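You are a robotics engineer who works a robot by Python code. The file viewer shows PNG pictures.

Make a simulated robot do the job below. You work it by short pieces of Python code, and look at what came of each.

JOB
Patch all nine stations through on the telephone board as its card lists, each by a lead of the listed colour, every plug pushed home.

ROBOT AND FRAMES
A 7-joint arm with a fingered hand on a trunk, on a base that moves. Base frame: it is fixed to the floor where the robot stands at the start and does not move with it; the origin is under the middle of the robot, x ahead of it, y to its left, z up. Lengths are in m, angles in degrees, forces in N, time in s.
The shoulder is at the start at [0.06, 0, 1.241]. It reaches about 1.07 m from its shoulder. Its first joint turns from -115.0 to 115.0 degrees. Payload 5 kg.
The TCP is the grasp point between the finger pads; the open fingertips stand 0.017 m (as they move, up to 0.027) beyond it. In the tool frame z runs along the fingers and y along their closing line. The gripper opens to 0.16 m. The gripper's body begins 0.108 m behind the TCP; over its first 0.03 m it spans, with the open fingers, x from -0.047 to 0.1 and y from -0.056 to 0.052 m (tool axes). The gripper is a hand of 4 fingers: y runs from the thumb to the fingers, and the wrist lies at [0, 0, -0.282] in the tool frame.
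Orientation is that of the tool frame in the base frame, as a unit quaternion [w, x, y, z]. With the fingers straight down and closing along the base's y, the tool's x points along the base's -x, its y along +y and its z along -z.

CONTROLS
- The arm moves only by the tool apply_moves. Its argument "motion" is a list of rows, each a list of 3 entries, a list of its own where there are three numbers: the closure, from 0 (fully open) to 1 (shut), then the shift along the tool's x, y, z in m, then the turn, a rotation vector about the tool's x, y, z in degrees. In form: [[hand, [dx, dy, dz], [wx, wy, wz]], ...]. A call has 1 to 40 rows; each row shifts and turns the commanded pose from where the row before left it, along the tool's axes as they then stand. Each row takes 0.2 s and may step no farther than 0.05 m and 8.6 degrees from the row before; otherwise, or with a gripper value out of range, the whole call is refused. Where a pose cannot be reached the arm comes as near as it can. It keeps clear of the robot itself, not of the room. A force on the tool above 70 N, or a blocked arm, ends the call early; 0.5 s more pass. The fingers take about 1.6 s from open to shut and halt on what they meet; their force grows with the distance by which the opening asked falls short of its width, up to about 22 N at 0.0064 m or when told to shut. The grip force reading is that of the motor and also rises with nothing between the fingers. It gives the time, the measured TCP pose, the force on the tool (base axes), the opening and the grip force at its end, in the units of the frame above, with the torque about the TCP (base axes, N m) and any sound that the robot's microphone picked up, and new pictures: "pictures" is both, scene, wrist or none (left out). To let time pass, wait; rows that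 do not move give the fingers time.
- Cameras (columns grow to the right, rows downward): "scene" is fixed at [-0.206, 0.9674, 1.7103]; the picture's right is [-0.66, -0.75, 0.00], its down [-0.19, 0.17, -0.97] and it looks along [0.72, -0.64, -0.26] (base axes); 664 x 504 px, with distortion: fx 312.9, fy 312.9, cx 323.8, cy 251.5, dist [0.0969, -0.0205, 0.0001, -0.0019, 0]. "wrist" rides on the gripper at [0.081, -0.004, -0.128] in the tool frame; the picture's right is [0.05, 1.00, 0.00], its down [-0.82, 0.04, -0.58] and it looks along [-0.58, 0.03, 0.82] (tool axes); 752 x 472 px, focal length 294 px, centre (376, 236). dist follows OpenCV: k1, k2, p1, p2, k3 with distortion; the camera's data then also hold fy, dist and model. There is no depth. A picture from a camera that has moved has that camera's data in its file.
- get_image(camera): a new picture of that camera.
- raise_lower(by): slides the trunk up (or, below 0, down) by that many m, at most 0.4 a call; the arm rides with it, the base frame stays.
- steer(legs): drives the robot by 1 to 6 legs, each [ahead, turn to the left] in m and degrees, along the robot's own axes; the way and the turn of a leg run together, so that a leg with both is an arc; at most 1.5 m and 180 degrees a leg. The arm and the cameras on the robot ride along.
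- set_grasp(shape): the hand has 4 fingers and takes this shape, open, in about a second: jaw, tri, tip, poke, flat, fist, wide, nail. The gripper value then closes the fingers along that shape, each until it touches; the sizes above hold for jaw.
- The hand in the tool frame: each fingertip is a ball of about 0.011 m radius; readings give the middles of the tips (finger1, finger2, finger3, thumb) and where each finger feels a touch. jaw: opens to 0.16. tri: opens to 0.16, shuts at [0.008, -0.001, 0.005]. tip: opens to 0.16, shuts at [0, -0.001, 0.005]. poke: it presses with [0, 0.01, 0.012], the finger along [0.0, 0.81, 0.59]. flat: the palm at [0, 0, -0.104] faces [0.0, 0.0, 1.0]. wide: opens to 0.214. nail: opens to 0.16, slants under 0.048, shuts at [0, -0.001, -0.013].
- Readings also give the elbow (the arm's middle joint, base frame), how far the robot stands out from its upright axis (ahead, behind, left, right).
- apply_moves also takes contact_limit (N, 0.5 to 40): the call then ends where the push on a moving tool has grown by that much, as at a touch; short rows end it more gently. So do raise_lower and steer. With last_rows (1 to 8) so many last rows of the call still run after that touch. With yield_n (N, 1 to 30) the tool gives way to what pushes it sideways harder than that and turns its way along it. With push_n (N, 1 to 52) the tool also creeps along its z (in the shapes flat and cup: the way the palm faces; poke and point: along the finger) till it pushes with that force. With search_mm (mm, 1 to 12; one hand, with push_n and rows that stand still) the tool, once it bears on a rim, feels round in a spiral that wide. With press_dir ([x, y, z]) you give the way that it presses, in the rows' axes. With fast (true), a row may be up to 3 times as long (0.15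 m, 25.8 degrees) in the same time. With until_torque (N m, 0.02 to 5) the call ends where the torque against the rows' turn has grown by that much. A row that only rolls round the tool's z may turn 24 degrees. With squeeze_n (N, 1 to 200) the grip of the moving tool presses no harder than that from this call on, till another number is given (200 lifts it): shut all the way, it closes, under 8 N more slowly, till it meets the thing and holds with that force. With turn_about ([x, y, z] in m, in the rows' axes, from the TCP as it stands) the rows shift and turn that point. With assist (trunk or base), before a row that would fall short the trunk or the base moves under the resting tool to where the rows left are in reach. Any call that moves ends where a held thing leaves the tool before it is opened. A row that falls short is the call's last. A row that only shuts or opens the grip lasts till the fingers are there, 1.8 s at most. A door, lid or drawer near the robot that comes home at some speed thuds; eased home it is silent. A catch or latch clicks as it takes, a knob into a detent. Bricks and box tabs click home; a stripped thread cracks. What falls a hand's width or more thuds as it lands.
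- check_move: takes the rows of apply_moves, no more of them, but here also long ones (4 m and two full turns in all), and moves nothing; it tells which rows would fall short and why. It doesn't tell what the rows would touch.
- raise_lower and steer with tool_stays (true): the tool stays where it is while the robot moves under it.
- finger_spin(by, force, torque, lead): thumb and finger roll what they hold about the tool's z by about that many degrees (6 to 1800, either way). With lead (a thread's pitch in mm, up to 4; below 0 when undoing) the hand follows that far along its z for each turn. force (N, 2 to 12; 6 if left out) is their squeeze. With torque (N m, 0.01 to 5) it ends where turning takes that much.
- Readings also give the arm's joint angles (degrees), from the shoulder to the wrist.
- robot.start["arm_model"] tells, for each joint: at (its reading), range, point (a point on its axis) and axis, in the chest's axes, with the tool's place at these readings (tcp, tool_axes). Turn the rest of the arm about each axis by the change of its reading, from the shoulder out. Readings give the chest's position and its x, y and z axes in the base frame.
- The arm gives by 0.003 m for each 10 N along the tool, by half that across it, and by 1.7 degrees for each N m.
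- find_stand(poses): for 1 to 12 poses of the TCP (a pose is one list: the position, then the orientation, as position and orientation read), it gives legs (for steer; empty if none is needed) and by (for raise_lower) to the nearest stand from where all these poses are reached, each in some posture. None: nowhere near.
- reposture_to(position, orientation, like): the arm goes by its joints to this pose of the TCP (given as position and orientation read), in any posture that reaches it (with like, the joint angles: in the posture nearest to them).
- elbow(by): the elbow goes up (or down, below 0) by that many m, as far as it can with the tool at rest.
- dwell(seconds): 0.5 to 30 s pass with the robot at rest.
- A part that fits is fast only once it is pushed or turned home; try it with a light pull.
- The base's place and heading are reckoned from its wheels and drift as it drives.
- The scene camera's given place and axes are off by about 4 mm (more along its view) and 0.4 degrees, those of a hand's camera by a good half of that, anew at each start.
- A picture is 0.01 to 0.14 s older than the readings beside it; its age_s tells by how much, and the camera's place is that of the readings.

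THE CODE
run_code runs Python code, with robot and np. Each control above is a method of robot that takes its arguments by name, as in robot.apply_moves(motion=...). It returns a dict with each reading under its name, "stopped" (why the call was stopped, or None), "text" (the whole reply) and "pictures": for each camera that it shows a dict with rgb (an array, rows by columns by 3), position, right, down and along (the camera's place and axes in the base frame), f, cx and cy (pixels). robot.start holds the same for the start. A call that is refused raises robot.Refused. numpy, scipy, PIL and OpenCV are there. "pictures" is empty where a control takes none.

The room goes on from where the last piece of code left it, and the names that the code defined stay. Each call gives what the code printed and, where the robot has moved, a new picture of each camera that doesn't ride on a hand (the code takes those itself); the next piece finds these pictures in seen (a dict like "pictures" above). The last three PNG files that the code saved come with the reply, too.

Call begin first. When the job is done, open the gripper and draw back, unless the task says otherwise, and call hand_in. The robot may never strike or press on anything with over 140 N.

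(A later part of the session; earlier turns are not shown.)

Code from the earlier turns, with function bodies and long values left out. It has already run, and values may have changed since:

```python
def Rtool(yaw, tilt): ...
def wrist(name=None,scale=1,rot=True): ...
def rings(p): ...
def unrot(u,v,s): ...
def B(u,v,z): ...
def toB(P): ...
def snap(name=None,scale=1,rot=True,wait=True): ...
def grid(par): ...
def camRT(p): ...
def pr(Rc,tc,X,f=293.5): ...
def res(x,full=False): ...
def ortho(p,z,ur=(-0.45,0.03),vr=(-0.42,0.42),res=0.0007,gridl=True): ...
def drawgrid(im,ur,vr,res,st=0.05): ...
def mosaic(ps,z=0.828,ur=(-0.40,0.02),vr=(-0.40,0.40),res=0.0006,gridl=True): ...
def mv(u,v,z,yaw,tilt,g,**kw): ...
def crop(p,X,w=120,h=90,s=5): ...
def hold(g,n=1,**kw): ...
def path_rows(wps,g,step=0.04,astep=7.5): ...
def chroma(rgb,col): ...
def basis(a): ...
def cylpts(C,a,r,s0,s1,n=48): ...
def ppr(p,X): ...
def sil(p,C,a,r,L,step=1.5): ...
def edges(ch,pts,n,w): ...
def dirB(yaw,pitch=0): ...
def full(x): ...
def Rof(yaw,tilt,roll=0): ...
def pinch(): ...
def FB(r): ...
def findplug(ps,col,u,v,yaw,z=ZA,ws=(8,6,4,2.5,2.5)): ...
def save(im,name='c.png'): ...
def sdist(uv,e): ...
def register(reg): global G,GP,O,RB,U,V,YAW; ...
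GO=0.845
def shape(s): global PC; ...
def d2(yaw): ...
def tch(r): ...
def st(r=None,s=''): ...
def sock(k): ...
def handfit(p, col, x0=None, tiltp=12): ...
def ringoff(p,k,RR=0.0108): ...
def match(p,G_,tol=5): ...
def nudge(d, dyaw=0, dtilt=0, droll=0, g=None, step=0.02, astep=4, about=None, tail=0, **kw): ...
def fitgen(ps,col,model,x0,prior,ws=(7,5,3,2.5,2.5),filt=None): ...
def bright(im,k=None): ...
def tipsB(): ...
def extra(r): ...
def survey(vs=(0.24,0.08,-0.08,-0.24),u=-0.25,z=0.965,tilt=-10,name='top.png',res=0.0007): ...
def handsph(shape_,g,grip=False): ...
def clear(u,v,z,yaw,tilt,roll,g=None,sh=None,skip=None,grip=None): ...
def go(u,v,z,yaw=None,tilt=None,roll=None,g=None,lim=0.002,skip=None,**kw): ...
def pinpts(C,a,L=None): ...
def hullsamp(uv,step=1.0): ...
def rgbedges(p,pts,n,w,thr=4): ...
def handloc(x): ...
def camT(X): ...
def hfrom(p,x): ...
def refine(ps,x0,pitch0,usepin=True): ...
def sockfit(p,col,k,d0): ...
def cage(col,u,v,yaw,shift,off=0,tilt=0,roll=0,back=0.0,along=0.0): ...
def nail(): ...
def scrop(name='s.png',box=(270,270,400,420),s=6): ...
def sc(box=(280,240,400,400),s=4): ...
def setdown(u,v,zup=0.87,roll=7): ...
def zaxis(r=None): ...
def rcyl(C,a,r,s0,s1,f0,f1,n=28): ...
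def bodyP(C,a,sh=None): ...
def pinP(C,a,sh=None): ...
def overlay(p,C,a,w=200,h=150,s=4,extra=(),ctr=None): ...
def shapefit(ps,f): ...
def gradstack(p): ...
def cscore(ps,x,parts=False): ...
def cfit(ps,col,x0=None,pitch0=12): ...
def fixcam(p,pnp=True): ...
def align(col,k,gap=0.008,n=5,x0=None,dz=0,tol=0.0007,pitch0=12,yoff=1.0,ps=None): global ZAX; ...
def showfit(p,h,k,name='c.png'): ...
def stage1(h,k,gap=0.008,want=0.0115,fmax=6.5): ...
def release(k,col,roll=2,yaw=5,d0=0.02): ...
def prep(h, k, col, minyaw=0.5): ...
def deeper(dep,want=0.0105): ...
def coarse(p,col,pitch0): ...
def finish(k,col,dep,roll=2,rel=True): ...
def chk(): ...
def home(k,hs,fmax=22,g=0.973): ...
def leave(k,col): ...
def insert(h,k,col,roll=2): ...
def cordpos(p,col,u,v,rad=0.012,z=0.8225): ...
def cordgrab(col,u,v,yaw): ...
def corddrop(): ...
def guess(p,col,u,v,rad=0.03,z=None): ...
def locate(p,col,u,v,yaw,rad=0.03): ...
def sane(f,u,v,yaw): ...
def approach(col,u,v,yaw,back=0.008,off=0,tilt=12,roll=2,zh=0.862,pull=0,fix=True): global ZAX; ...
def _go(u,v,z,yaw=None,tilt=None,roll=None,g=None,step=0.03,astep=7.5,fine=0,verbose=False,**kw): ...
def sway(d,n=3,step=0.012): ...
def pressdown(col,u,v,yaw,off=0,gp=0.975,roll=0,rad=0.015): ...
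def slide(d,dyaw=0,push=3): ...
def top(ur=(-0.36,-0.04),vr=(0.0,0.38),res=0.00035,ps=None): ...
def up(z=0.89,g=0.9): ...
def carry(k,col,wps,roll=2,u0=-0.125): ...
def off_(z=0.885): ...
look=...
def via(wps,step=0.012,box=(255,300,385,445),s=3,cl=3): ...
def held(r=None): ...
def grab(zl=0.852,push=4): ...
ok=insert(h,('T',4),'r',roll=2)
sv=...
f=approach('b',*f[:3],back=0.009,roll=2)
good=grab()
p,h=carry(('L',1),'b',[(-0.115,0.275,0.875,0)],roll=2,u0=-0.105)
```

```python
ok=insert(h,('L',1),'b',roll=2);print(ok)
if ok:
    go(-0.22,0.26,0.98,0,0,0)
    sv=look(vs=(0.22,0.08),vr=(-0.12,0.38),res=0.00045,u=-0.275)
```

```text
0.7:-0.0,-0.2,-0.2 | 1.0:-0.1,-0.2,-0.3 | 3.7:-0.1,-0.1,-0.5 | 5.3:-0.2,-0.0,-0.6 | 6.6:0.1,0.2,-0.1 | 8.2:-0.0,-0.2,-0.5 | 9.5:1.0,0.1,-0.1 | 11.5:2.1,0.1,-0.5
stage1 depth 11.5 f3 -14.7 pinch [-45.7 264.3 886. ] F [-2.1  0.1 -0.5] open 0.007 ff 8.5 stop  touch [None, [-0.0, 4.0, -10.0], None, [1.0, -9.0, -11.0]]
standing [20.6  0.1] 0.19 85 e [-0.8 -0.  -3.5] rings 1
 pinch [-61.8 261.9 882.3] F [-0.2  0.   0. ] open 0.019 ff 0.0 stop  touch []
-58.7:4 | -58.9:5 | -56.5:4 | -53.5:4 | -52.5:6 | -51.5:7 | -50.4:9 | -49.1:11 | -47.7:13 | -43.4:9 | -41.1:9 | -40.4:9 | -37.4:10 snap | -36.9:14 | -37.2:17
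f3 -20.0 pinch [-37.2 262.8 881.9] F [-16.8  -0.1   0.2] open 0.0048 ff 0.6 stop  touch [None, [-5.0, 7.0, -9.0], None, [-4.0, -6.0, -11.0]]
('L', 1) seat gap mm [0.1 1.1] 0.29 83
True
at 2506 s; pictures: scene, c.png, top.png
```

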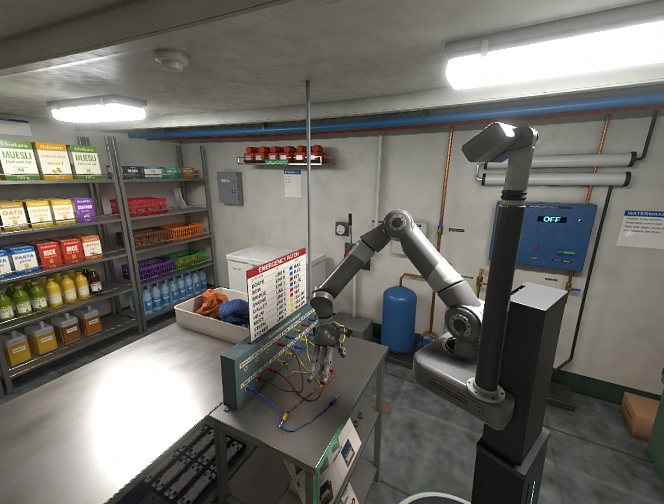

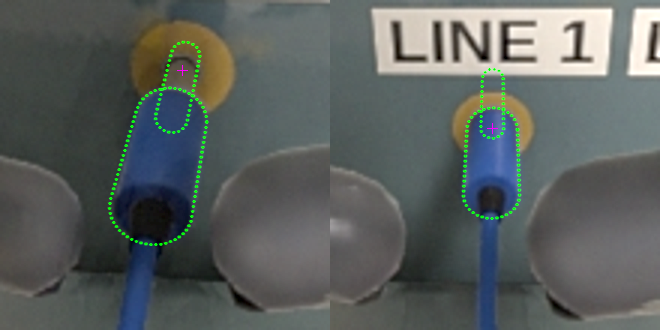

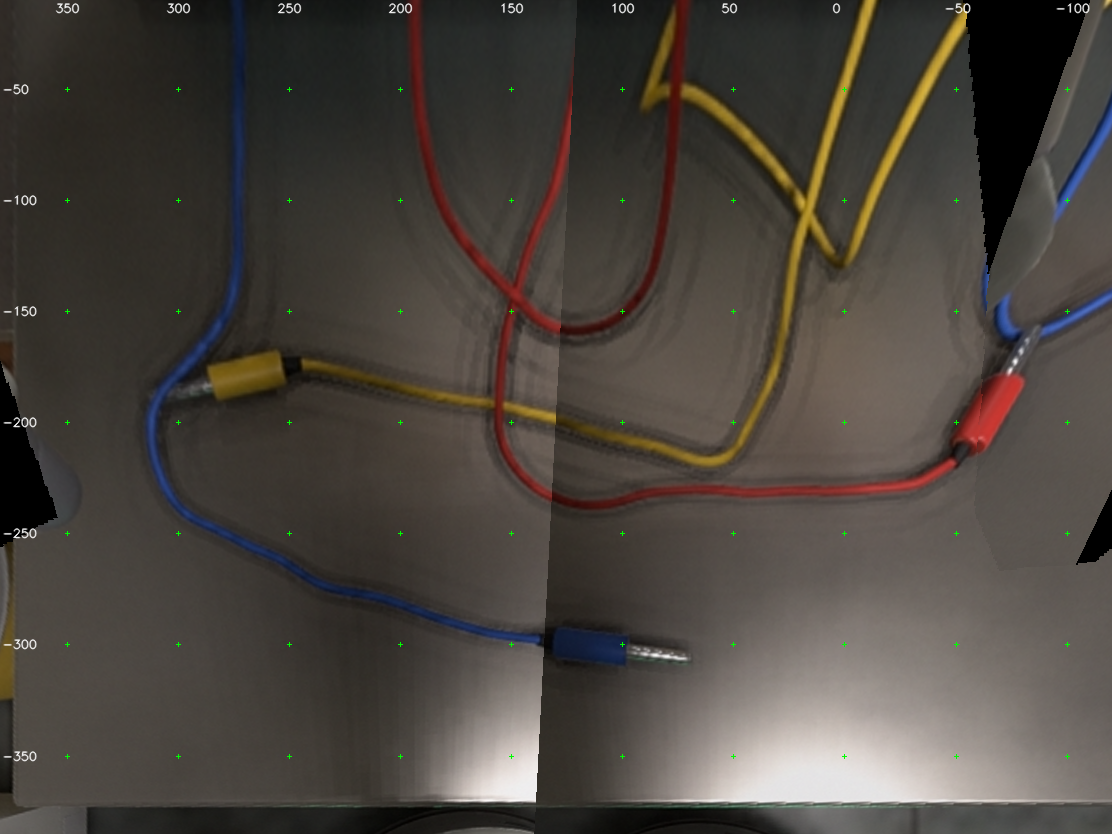

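```python
f=locate(sv[1],'b',-0.301,0.114,-95,0.015);print(f)
go(-0.32,0.12,0.96,-95,12,2,g=GO)
f=approach('b',*f[:3],back=0.009,roll=2.5)
good=grab();print(good)
p=snap('w.png',1.2)
```

```text
(-0.300977125065232, 0.11408321809699341, -96.73131965919676, 0.15753704538396834, 108.0)
seen [ -0.3025   0.1143 -97.689    0.2085 134.    ]
between tips [10.5 -2.9 -6.7  0.5 13.3] [0.47 0.54 0.43 0.25 0.34]
shut pinch [-299.1  124.6  833.5] F [ 1.6 -0.4  3.9] open 0.0072 ff 5.2 stop  touch [[32.0, 116.0, 2.0], [-0.0, 4.0, -9.0], None, [2.0, -8.0, -11.0]]
lift pinch [-300.1  124.6  850.7] F [ 0.2  0.1 -0.2] open 0.0062 ff 10.6 stop  touch [None, [0.0, 4.0, -9.0], None, [1.0, -8.0, -10.0]]
True
at 2522 s; pictures: scene, w.png
```

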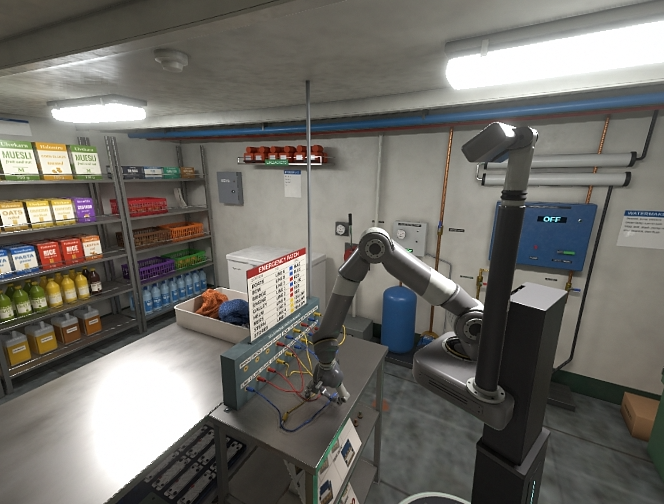

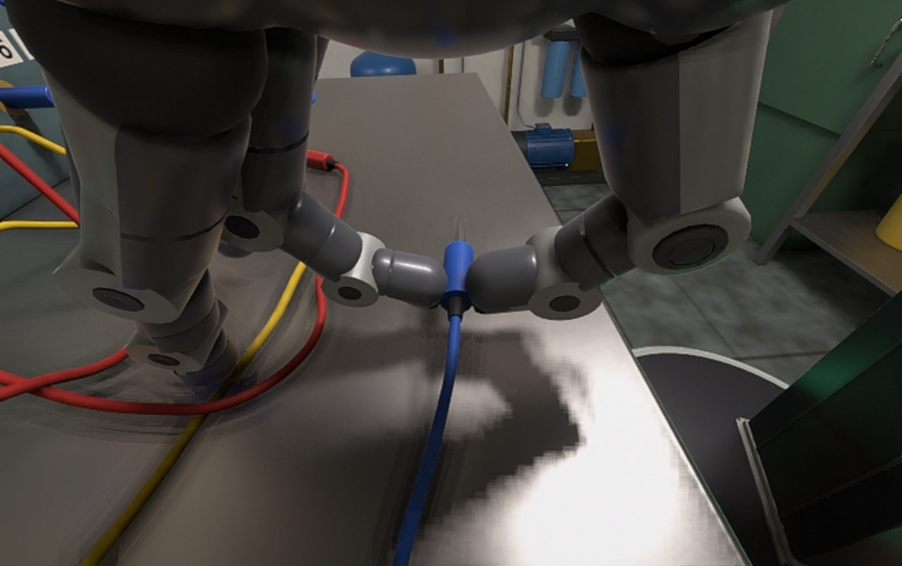

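```python
via([(-0.305,0.125,0.90,-95),(-0.26,0.12,0.975,-55),(-0.18,0.125,0.985,-12)],box=(245,310,375,440),s=3,cl=2)
p,h=carry(('T',3),'b',[],roll=2,u0=-0.115)
```

```text
pinch [-180.7  124.   982.7] F [ 0.1 -0.7 -0.8] open 0.0046 ff 4.6 stop  touch [None, [0.0, 4.0, -3.0], None, [0.0, -8.0, -2.0]]
 pinch [-80.8 131.6 972.7] F [ 0.  -1.4 -1.2] open 0.0046 ff 4.7 stop  touch [None, [0.0, 3.0, -3.0], None, [-0.0, -9.0, -2.0]]
fit [ 9.2 -3.  -4.4 -1.   9.2] [0.48 0.26 0.33 0.23 0.66] rings 7 err [16.6  1.4 -1.7] yaw -1.2 pitch 3.0
fit [10.  -3.1 -4.3 -0.5 10.4] [0.45 0.18 0.32 0.26 0.61] rings 5 err [-0.9 -0.7  1.8] yaw 0.6 pitch -1.3
fit [10.  -3.1 -4.3 -0.5 10.4] [0.43 0.19 0.34 0.29 0.6 ] rings 6 err [ 0.4  0.  -0.8] yaw 0.7 pitch -0.1
fit [ 9.7 -3.  -4.5 -0.6 10.1] [0.41 0.23 0.32 0.32 0.58] rings 5 err [ 0.6 -0.2 -0.1] yaw 0.5 pitch 0.1
 pinch [-64.3 130.7 971.8] F [-0.1  0.3 -0.3] open 0.0047 ff 4.6 stop  touch [None, [0.0, 4.0, -3.0], None, [0.0, -8.0, -2.0]]
at 2543 s; pictures: scene, w.png, c.png
```

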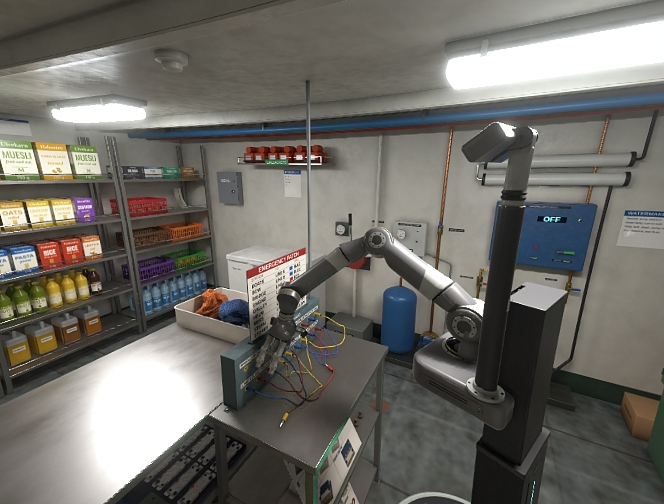

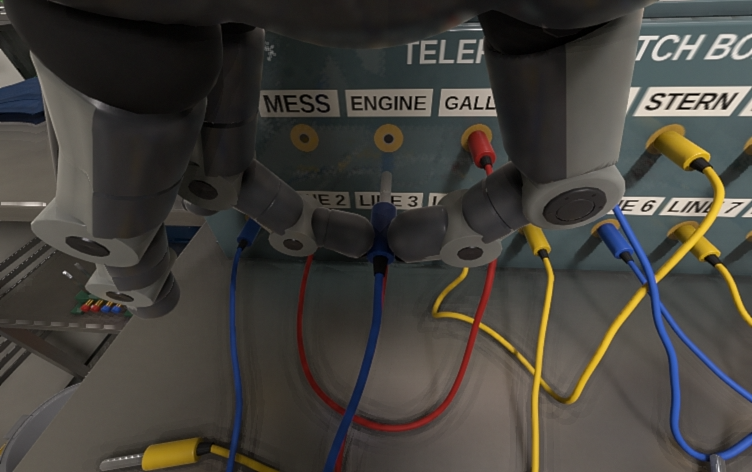

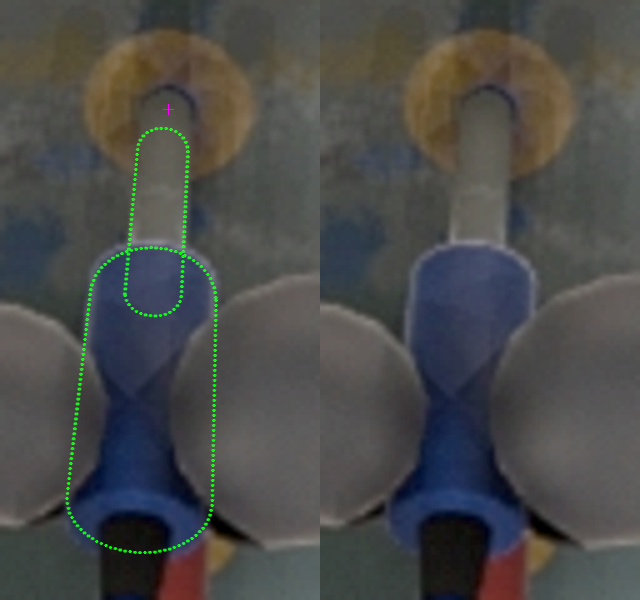

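```python
via([(-0.13,0.135,0.975,0),(-0.22,0.15,0.93,-10),(-0.272,0.165,0.875,-10)],box=(245,310,375,440),s=3,cl=2)
go(-0.275,0.165,0.86,-10,0,6,step=0.008)
setdown(-0.272,0.165)
go(-0.25,0.18,0.93,0,0,0,g=0.2)
p=top(ur=(-0.37,-0.05),vr=(0.0,0.38),res=0.0004)
```

```text
pinch [-271.9  163.7  874.4] F [0.7 0.6 0.6] open 0.0044 ff 4.2 stop  touch [None, [0.0, 4.0, -3.0], None, [-0.0, -9.0, -3.0]]
set pinch [-269.6  164.8  836.3] F [ 0.2 -0.3  4.3] open 0.0052 ff 8.0 stop  touch [None, [-0.0, 4.0, -4.0], None, [0.0, -9.0, -4.0]]
at 2562 s; pictures: scene, c.png, top.png
```

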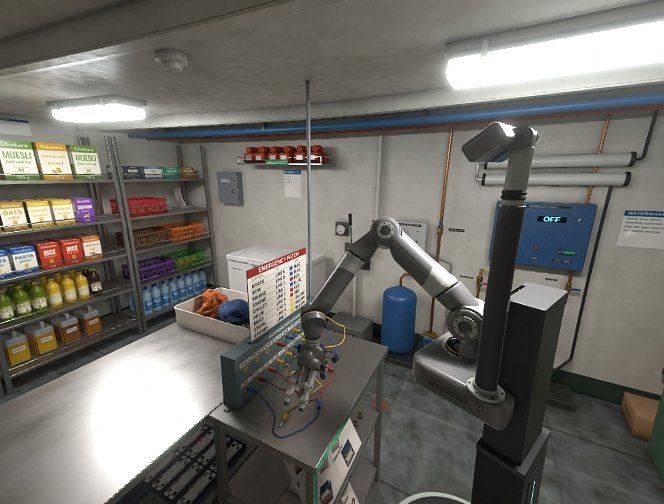

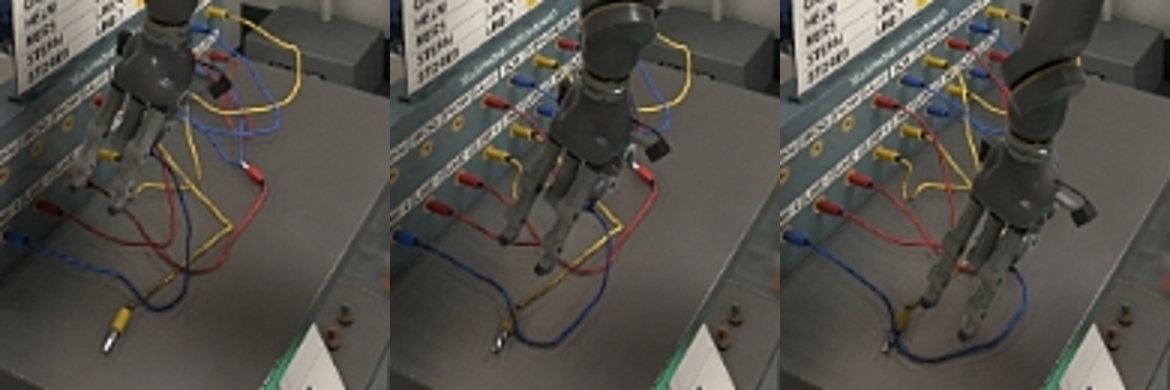

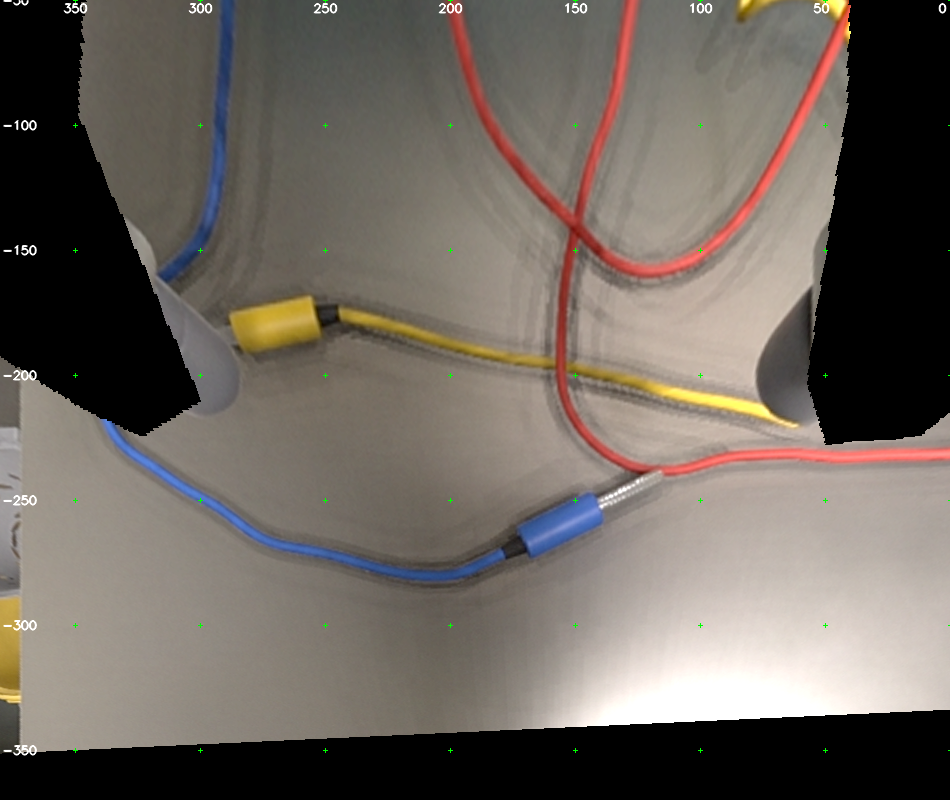

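```python
fb=locate(p,'b',-0.26,0.156,-64,0.015);print(fb)
go(-0.2,0.27,0.93,85,0,7,g=0.3)
f=pressdown('y',-0.179,0.27,100,off=-12,roll=7);hold(0.975,3,push_n=3)
slide(np.array([-0.235,0.268])-f[:2],dyaw=-15);off_(0.9)
go(-0.25,0.22,0.94,0,0,0,g=0.1)
p=top(ur=(-0.37,-0.05),vr=(0.0,0.38),res=0.0004)
```

```text
(-0.26086895683960265, 0.15638506553484763, -64.05768484885417, 0.22265436508450717, 129.0)
seen [ -0.181    0.2682 101.8516   0.1971 115.    ]
aerr 0.4 pinch [-181.3  267.9  839.3] F [ 0.4 -0.   2.8] open 0.0036 ff 0.1 stop stopped in row 8: the force on the tool changed by as much a touch [None, None, None, [2.0, -8.0, 14.0]]
on plug pinch [-181.3  267.9  839.3] F [ 0.4 -0.   2.8] open 0.0036 ff 0.1 stop stopped in row 8: the force on the tool changed by as much a touch [None, None, None, [2.0, -8.0, 14.0]]
slid pinch [-235.9  266.4  839.7] F [-0.1  1.3  1.2] open 0.0038 ff 0.1 stop  touch [None, None, None, [2.0, -7.0, 12.0]]
at 2585 s; pictures: scene, top.png
```

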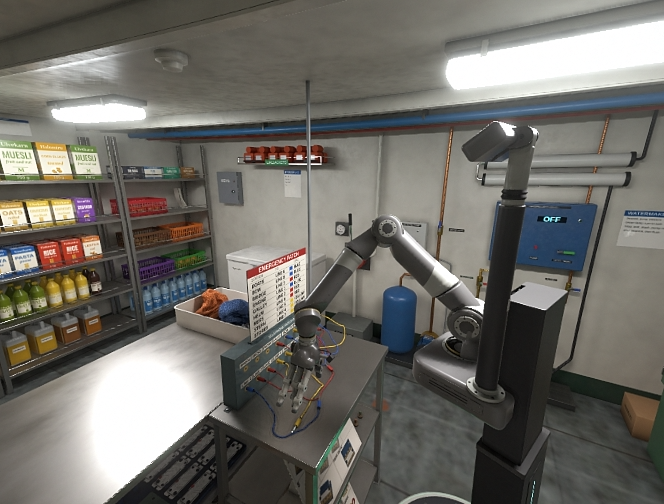

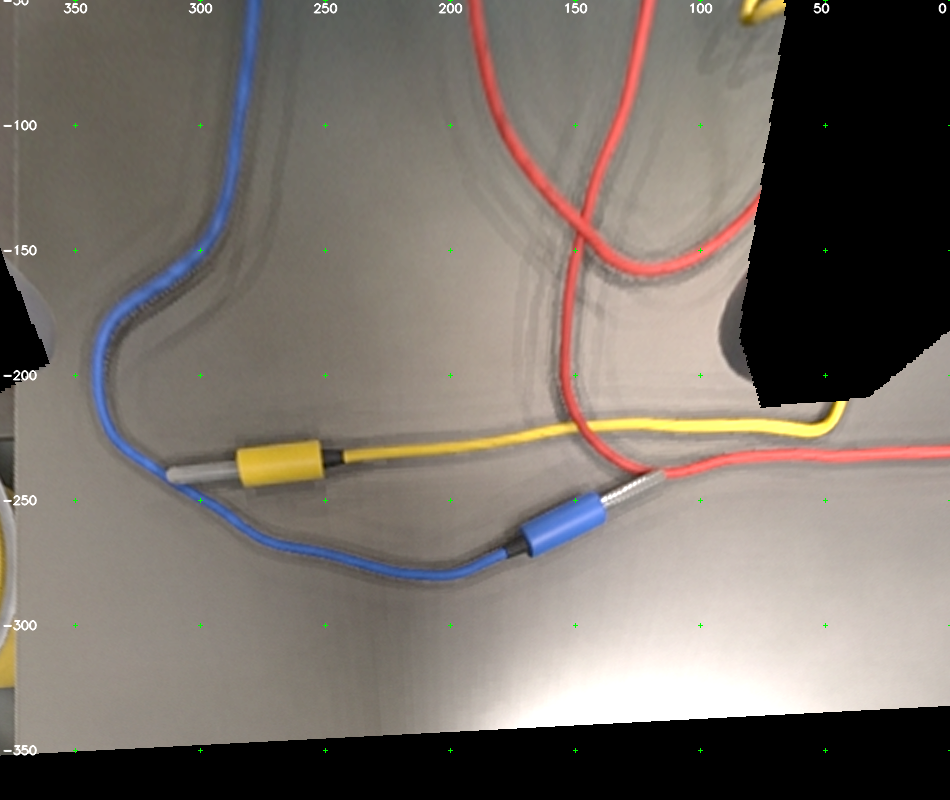

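```python
nail()
go(-0.28,0.17,0.93,-64,12,2,g=GO)
f=approach('b',*fb[:3],back=0.009,roll=2)
good=grab();print(good)
p0=fixcam(snap('w.png',1.2))
```

```text
seen [ -0.2611   0.1571 -64.1488   0.2811 135.    ]
between tips [ 8.3 -0.3 -8.1  0.3 13.2] [0.53 0.53 0.35 0.68 0.69]
shut pinch [-265.9  166.   832. ] F [1.1 0.8 4.3] open 0.0078 ff 5.1 stop  touch [[31.0, 117.0, -0.0], [2.0, 4.0, -10.0], None, [0.0, -9.0, -9.0]]
lift pinch [-266.2  166.9  850.7] F [-0.   0.1  0. ] open 0.0066 ff 4.1 stop  touch [None, [0.0, 5.0, -9.0], None, [1.0, -9.0, -10.0]]
False
at 2604 s; pictures: scene, w.png
```

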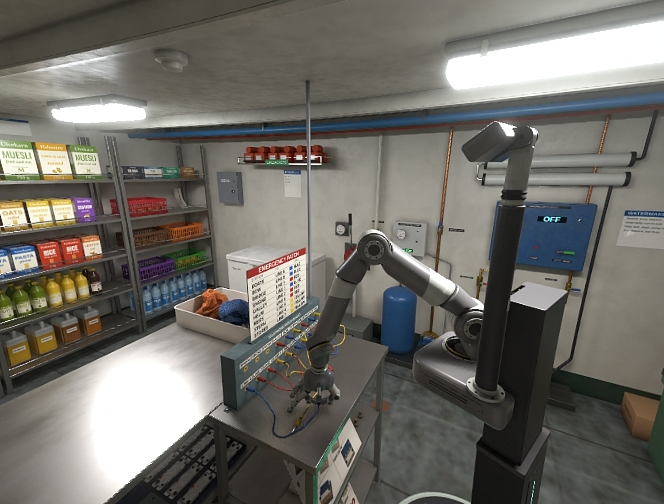

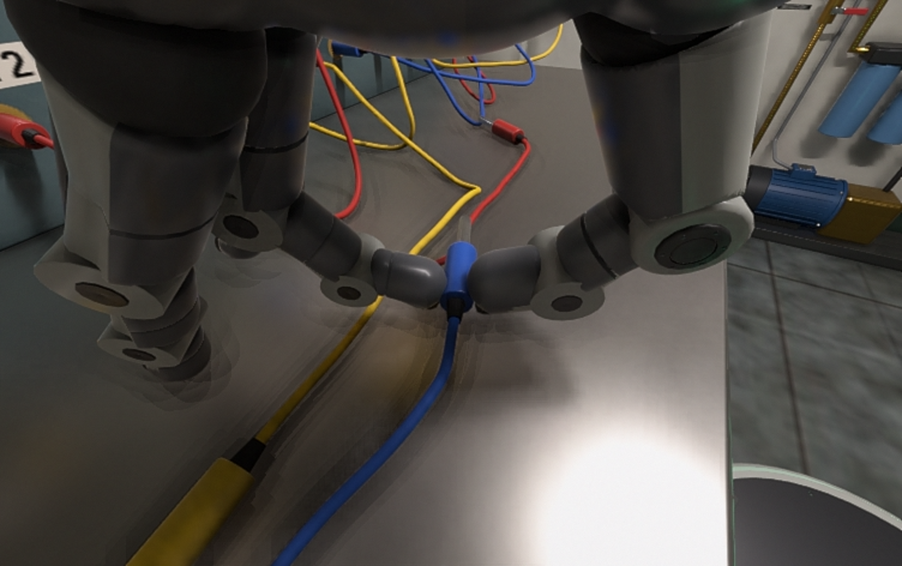

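```python
for w in [(-0.266,0.167,0.89,-60),(-0.235,0.155,0.94,-35),(-0.18,0.14,0.972,-10)]:
    r=go(*w,step=0.012,astep=4,contact_limit=2);st(r)
    if r['stopped'] or not held(): raise RuntimeError('stop')
p,h=carry(('T',3),'b',[],roll=2,u0=-0.115)
```

```text
pinch [-265.9  167.2  888.3] F [ 0.6 -0.2  0.2] open 0.0066 ff 4.8 stop  touch [None, [1.0, 4.0, -9.0], None, [-1.0, -9.0, -10.0]]
 pinch [-237.1  154.7  942.2] F [ 0.7 -0.5  0.1] open 0.0066 ff 4.2 stop  touch [None, [1.0, 4.0, -8.0], None, [-1.0, -9.0, -10.0]]
 pinch [-180.5  137.2  971.5] F [-0.2 -0.   0.2] open 0.0066 ff 5.1 stop  touch [None, [1.0, 4.0, -8.0], None, [-0.0, -8.0, -11.0]]
 pinch [-79.8 132.6 971.4] F [ 0.3 -0.   0.1] open 0.0066 ff 4.2 stop  touch [None, [1.0, 3.0, -9.0], None, [1.0, -8.0, -10.0]]
fit [ 9.4 -2.1 -6.2 -3.3 10.3] [0.41 0.34 0.29 0.42 0.57] rings 7 err [16.2  2.5 -2.1] yaw -3.2 pitch 1.5
fit [ 9.3 -2.6 -5.7 -2.7  9.6] [0.39 0.32 0.27 0.48 0.55] rings 5 err [ 0.7 -1.2 -0.3] yaw 0.5 pitch 0.7
fit [ 9.2 -2.6 -5.7 -2.7  9.6] [0.37 0.32 0.25 0.49 0.53] rings 5 err [-0.4  0.4  1. ] yaw 0.5 pitch 0.7
fit [ 8.9 -2.7 -5.7 -2.4  9.4] [0.35 0.33 0.24 0.53 0.52] rings 5 err [ 0.7  0.4 -0.8] yaw 0.8 pitch 1.0
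fit [ 8.8 -2.6 -5.7 -2.4  9.5] [0.35 0.34 0.22 0.58 0.5 ] rings 5 err [ 0.1  1.2 -0.5] yaw 0.8 pitch 0.9
 pinch [-63.5 130.  970.9] F [-0.2  0.1 -0.3] open 0.0061 ff 4.0 stop  touch [None, [1.0, 5.0, -10.0], None, [-0.0, -9.0, -9.0]]
at 2623 s; pictures: scene, w.png, c.png
```

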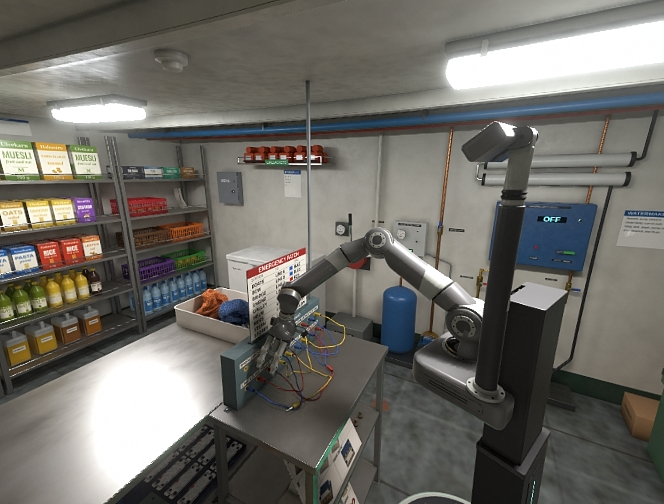

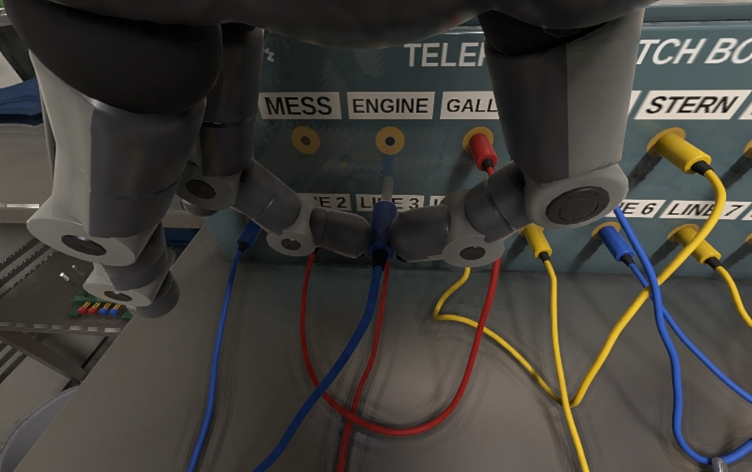

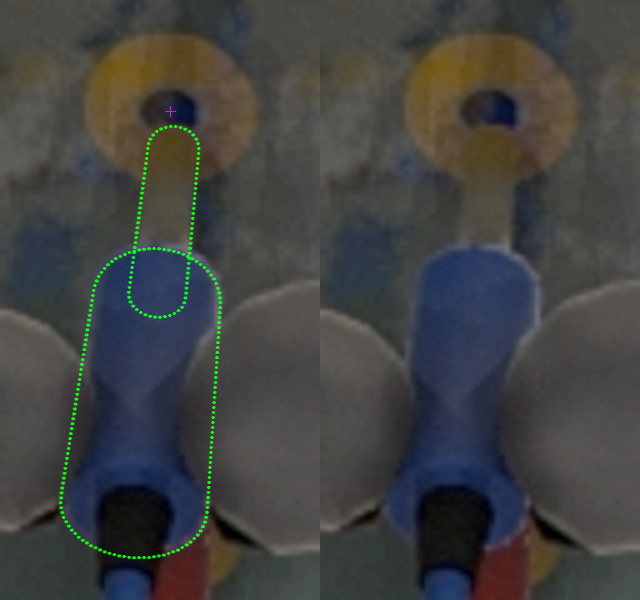

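```python
ok=insert(h,('T',3),'b',roll=2);print(ok)
if ok:
    go(-0.22,0.13,1.0,0,0,0)
    sv=look(vs=(0.22,0.08,-0.06),vr=(-0.2,0.38),res=0.00045,u=-0.275)
```

```text
1.3:0.2,0.2,-0.4 | 1.3:0.3,0.0,-0.3 | 3.9:0.2,0.7,-0.2 | 7.2:0.4,-0.3,-0.4 | 8.7:0.5,0.3,-0.2 | 10.1:2.4,-0.1,-0.6 | 10.2:4.5,0.0,-0.3 | 10.8:6.1,0.4,0.4 | 14.7:5.5,0.9,0.4
stage1 depth 14.7 f3 -15.4 pinch [-40.7 131.4 971.8] F [-5.5  0.9  0.4] open 0.0055 ff 10.1 stop  touch [None, [2.0, 4.0, -9.0], None, [-1.0, -9.0, -7.0]]
standing [17.9  1.6] 0.14 54 e [-2.1 -2.1 -2.2] rings 7
 pinch [-57.3 131.2 966.6] F [-0.1 -0.   0.2] open 0.0208 ff 0.0 stop  touch []
-56.8:3 | -53.9:3 | -56.1:6 | -51.8:6 | -49.9:9 | -50.4:11 | -49.7:13 | -46.7:13 | -43.2:11 | -41.7:11 | -36.8:9 snap | -37.2:9 | -36.9:12 | -35.5:16
f3 -12.3 pinch [-35.5 129.9 964.9] F [-16.5   0.9   1.5] open 0.0055 ff 4.6 stop  touch [None, [-6.0, 6.0, -11.0], None, [-4.0, -6.0, -13.0]]
('T', 3) seat gap mm [-0.1  0.8] 0.15 85
True
at 2665 s; pictures: scene, c.png, top.png
```

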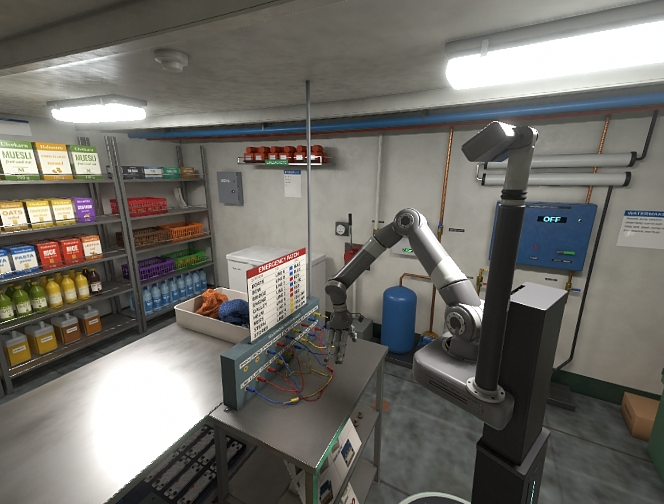

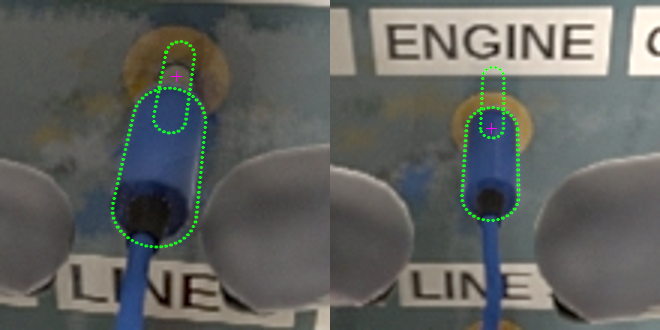

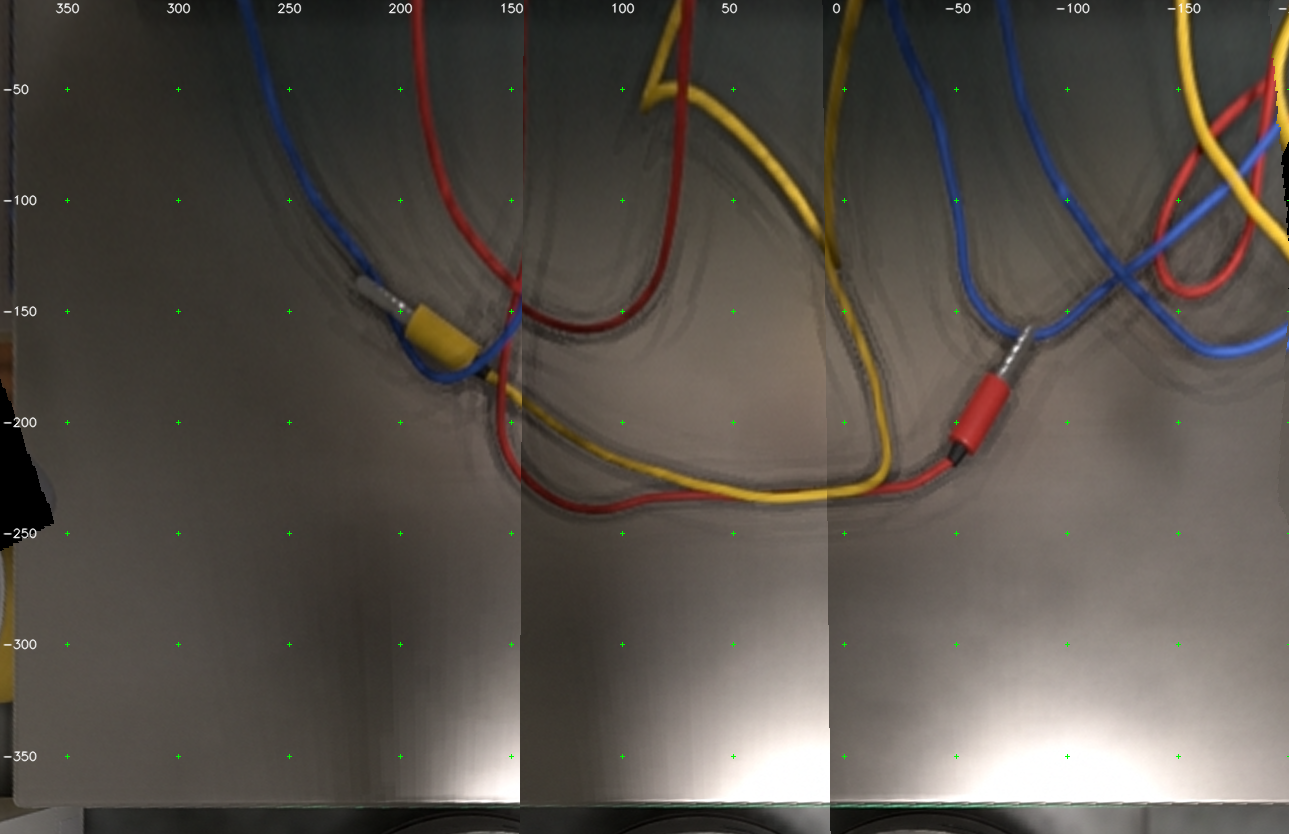

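```python
f=locate(sv[2],'r',-0.195,-0.062,-30,0.015);print(f)
go(-0.26,-0.07,0.98,-210,0,5,g=0.6)
f=pressdown('r',*f[:3],off=-180,roll=5);hold(0.975,3,push_n=3)
slide(np.array([-0.25,-0.055])-f[:2],dyaw=-10)
slide((-0.045,-0.005),dyaw=-10);off_(0.9)
go(-0.27,-0.03,0.97,-100,0,0,g=0.1);go(-0.26,0.05,0.97,0,0,0)
p=top(ur=(-0.37,-0.05),vr=(-0.15,0.28),res=0.0004)
```

```text
(-0.19812028552485375, -0.06061245130012093, -30.567100900317918, 0.1459847660508605, 86.0)
seen [ -0.1984  -0.0586 -30.1388   0.0714 106.    ]
on plug pinch [-198.   -57.3  836.4] F [-0.7  0.1  2.6] open 0.0052 ff 0.1 stop  touch [None, [1.0, 6.0, 12.0], None, [-0.0, -5.0, 12.0]]
slid pinch [-250.3  -53.1  836.6] F [ 1.8 -0.2  2.4] open 0.006 ff 0.0 stop  touch [None, [0.0, 6.0, 11.0], None, [-1.0, -7.0, 10.0]]
slid pinch [-295.3  -57.9  836.1] F [1.6 0.  2.6] open 0.004 ff 0.1 stop  touch [None, [0.0, 5.0, 11.0], None, [1.0, -8.0, 11.0]]
at 2699 s; pictures: scene, top.png
```

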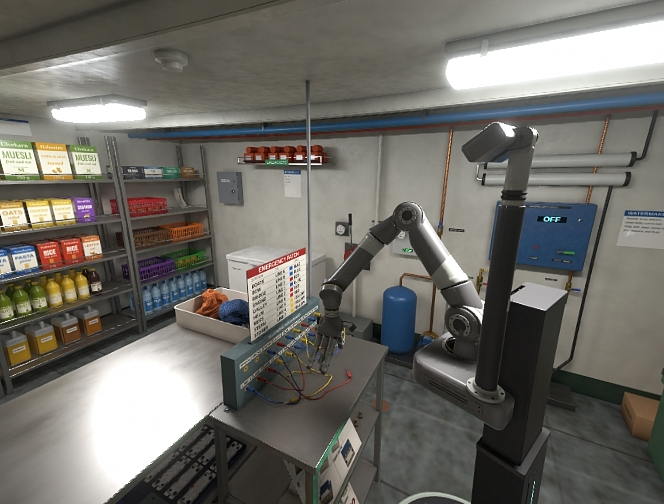

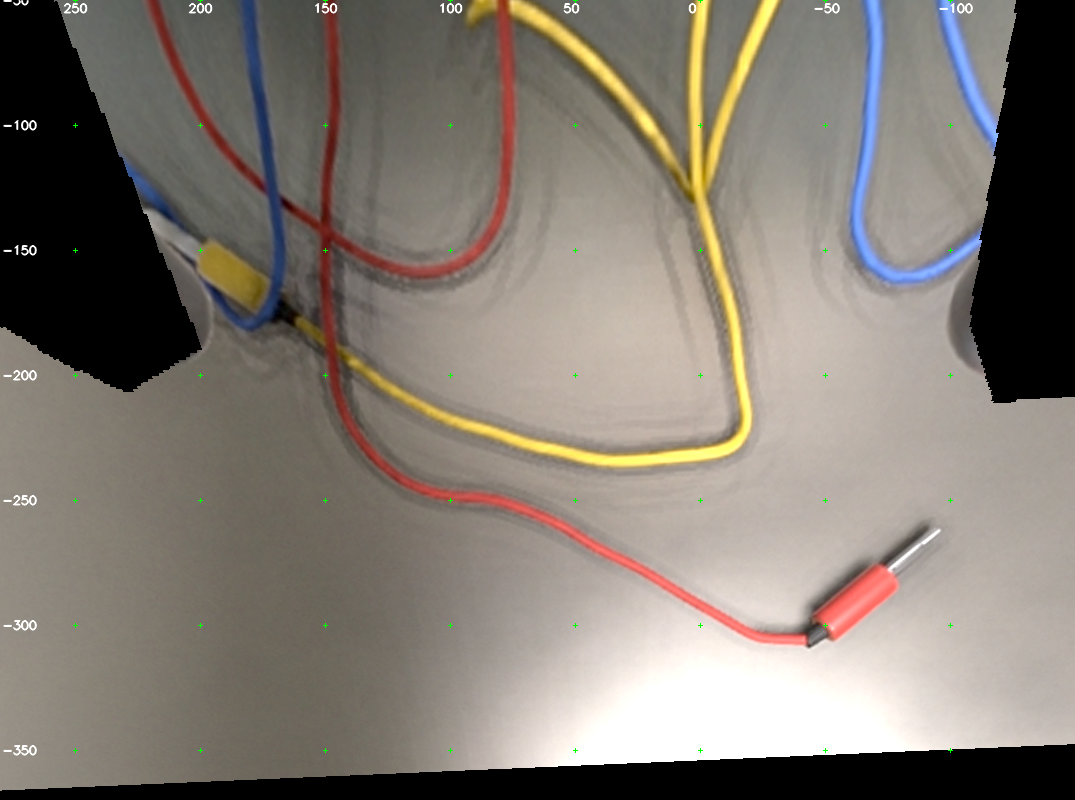

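```python
nail()
f=locate(p,'r',-0.29,-0.062,-49,0.015);print(f)
go(-0.3,-0.05,0.95,-49,12,3,g=GO)
f=approach('r',*f[:3],back=0.009,roll=3)
good=grab();print(good)
for w in [(-0.296,-0.04,0.885,-45),(-0.31,0.07,0.92,-25),(-0.27,0.19,0.955,-5),(-0.19,0.26,0.972,5)]:
    r=go(*w,step=0.012,astep=4,contact_limit=2);st(r)
    if r['stopped'] or not held(): raise RuntimeError('stop')
p,h=carry(('T',1),'r',[],roll=2,u0=-0.115)
save(sc((235,320,365,440),6),'d.png')
```

```text
(-0.29111859221765574, -0.060927540742642325, -50.464838557404796, 0.12667633016786917, 107.0)
seen [ -0.2928  -0.0597 -50.1451   0.1264 133.    ]
between tips [ 8.4 -0.8 -7.1 -0.4 13. ] [0.41 0.45 0.27 0.44 0.64]
shut pinch [-297.9  -52.6  833.4] F [1.2 1.8 4.1] open 0.0076 ff 5.0 stop  touch [[32.0, 115.0, 1.0], [-0.0, 5.0, -11.0], None, [1.0, -8.0, -10.0]]
lift pinch [-297.9  -53.6  852.5] F [ 0.3  0.3 -0.2] open 0.0061 ff 9.8 stop  touch [None, [0.0, 4.0, -9.0], None, [1.0, -8.0, -10.0]]
True
 pinch [-296.1  -39.7  883.6] F [-0.2 -0.3 -0.5] open 0.0061 ff 9.9 stop  touch [None, [0.0, 4.0, -10.0], None, [2.0, -8.0, -11.0]]
 pinch [-311.    70.1  920.2] F [ 0.3 -0.7 -0.8] open 0.006 ff 9.7 stop  touch [None, [-0.0, 4.0, -10.0], None, [1.0, -8.0, -10.0]]
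 pinch [-270.7  189.   953.8] F [0.1 0.2 0.5] open 0.006 ff 10.0 stop  touch [None, [1.0, 4.0, -10.0], None, [1.0, -8.0, -10.0]]
 pinch [-189.2  260.4  972.7] F [-1.  -0.2 -0.2] open 0.006 ff 10.0 stop  touch [None, [1.0, 4.0, -10.0], None, [1.0, -8.0, -10.0]]
 pinch [-80.1 259.7 969.9] F [-0.2  0.4 -0.4] open 0.006 ff 10.4 stop  touch [None, [1.0, 4.0, -9.0], None, [2.0, -8.0, -11.0]]
fit [ 7.4 -3.  -7.7  0.  13.9] [0.44 0.3  0.38 0.43 0.51] rings 5 err [17.8  3.4  1.4] yaw 0.0 pitch -2.2
fit [ 7.8 -2.7 -7.2 -0.5 13.7] [0.43 0.33 0.33 0.5  0.49] rings 4 err [ 0.3 -1.  -0.9] yaw -0.5 pitch 0.4
fit [ 7.7 -2.6 -7.3 -0.4 13.7] [0.42 0.32 0.31 0.55 0.51] rings 3 err [0.1 1.1 0.5] yaw -0.4 pitch 0.5
fit [ 7.9 -2.6 -7.  -0.4 13.5] [0.42 0.31 0.28 0.64 0.49] rings 4 err [-0.1 -0.   0. ] yaw -0.5 pitch 0.5
 pinch [-62.3 264.2 970.3] F [ 0.1 -0.3 -0.3] open 0.0057 ff 9.4 stop  touch [None, [0.0, 4.0, -9.0], None, [1.0, -8.0, -10.0]]
at 2745 s; pictures: scene, w.png, c.png, d.png
```

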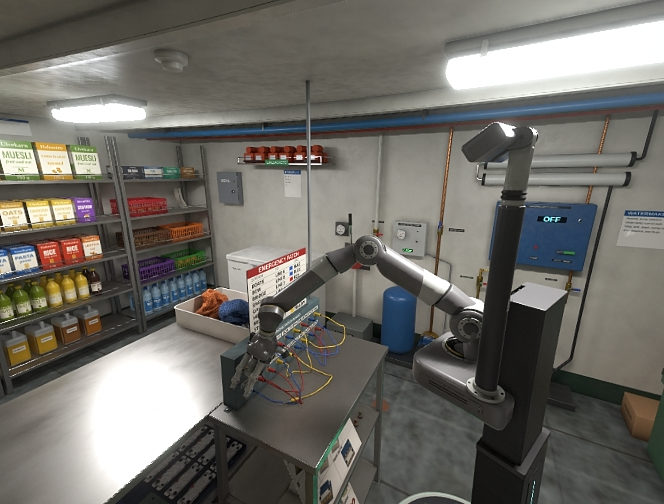

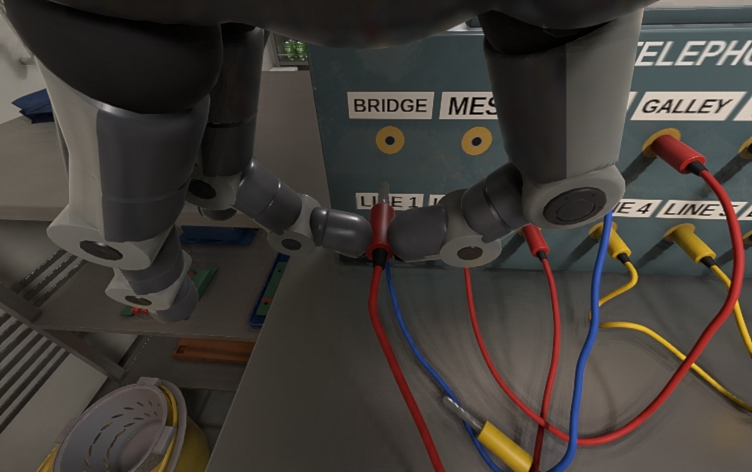

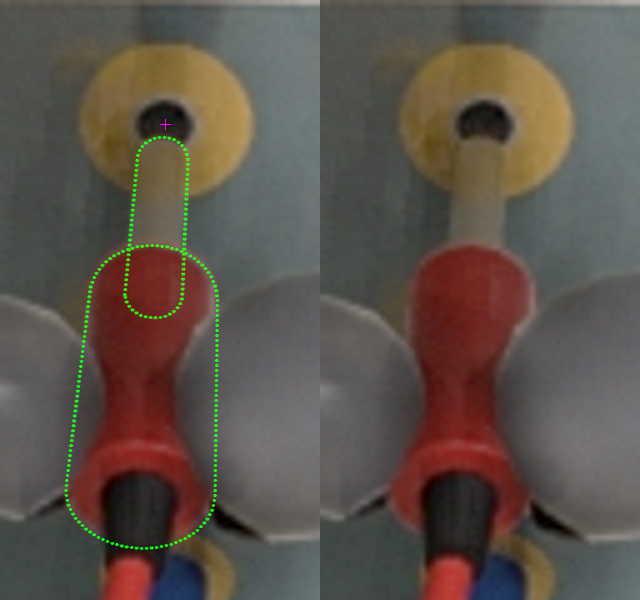

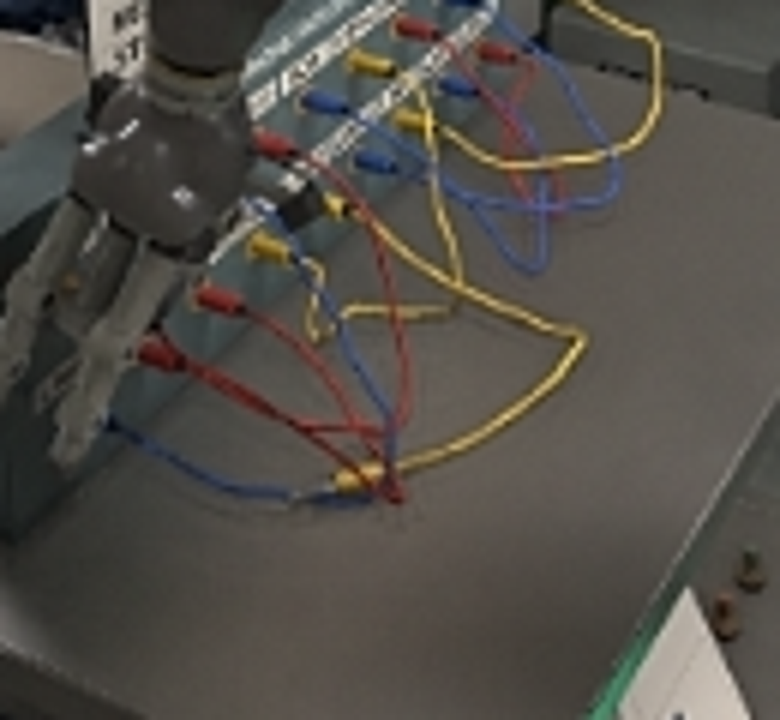

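```python
ok=insert(h,('T',1),'r',roll=2);print(ok)
if ok:
    go(-0.24,0.26,1.0,0,0,0);go(-0.26,0.12,0.955,0,0,0,g=0.1)
    p=top(ur=(-0.32,-0.03),vr=(-0.08,0.3),res=0.00035);snap('w.png',1.5)
```

```text
1.1:0.2,-0.3,-0.5 | 2.0:0.1,-0.5,-0.1 | 3.5:0.5,-0.1,-0.2 | 5.7:0.2,0.1,0.1 | 6.8:3.6,-0.8,0.2 | 7.4:5.1,-0.7,0.5 | 8.7:7.1,-1.1,0.9
stage1 depth 8.7 f3 -14.0 pinch [-45.7 266.2 969.2] F [-7.1 -1.1  0.9] open 0.0057 ff 10.0 stop  touch [None, [2.0, 4.0, -10.0], None, [-0.0, -8.0, -10.0]]
deeper 9.9 pinch [-44.5 265.9 969. ] F [-8.5 -2.   0.8] open 0.006 ff 10.8 stop  touch [None, [0.0, 4.0, -10.0], None, [-2.0, -10.0, -7.0]]
standing [19.4 -0.5] 0.24 121 e [ 1.5  1.7 -1.7] rings 3
 pinch [-61.2 261.  966.6] F [ 0.2 -0.   0.3] open 0.0192 ff 0.1 stop  touch []
-57.7:4 | -56.4:5 | -53.8:6 | -54.2:5 | -52.4:10 | -52.2:11 | -50.1:12 | -46.5:12 | -44.0:11 | -42.4:10 | -40.3:10 snap | -39.0:12 | -38.9:14
f3 -20.0 pinch [-38.9 262.9 965.5] F [-14.1  -1.6   1.3] open 0.0039 ff 0.5 stop  touch [None, [-3.0, 5.0, -9.0], None, [-5.0, -6.0, -12.0]]
('T', 1) seat gap mm [0.2 0.7] 0.22 91
True
at 2783 s; pictures: scene, c.png, top.png, w.png
```

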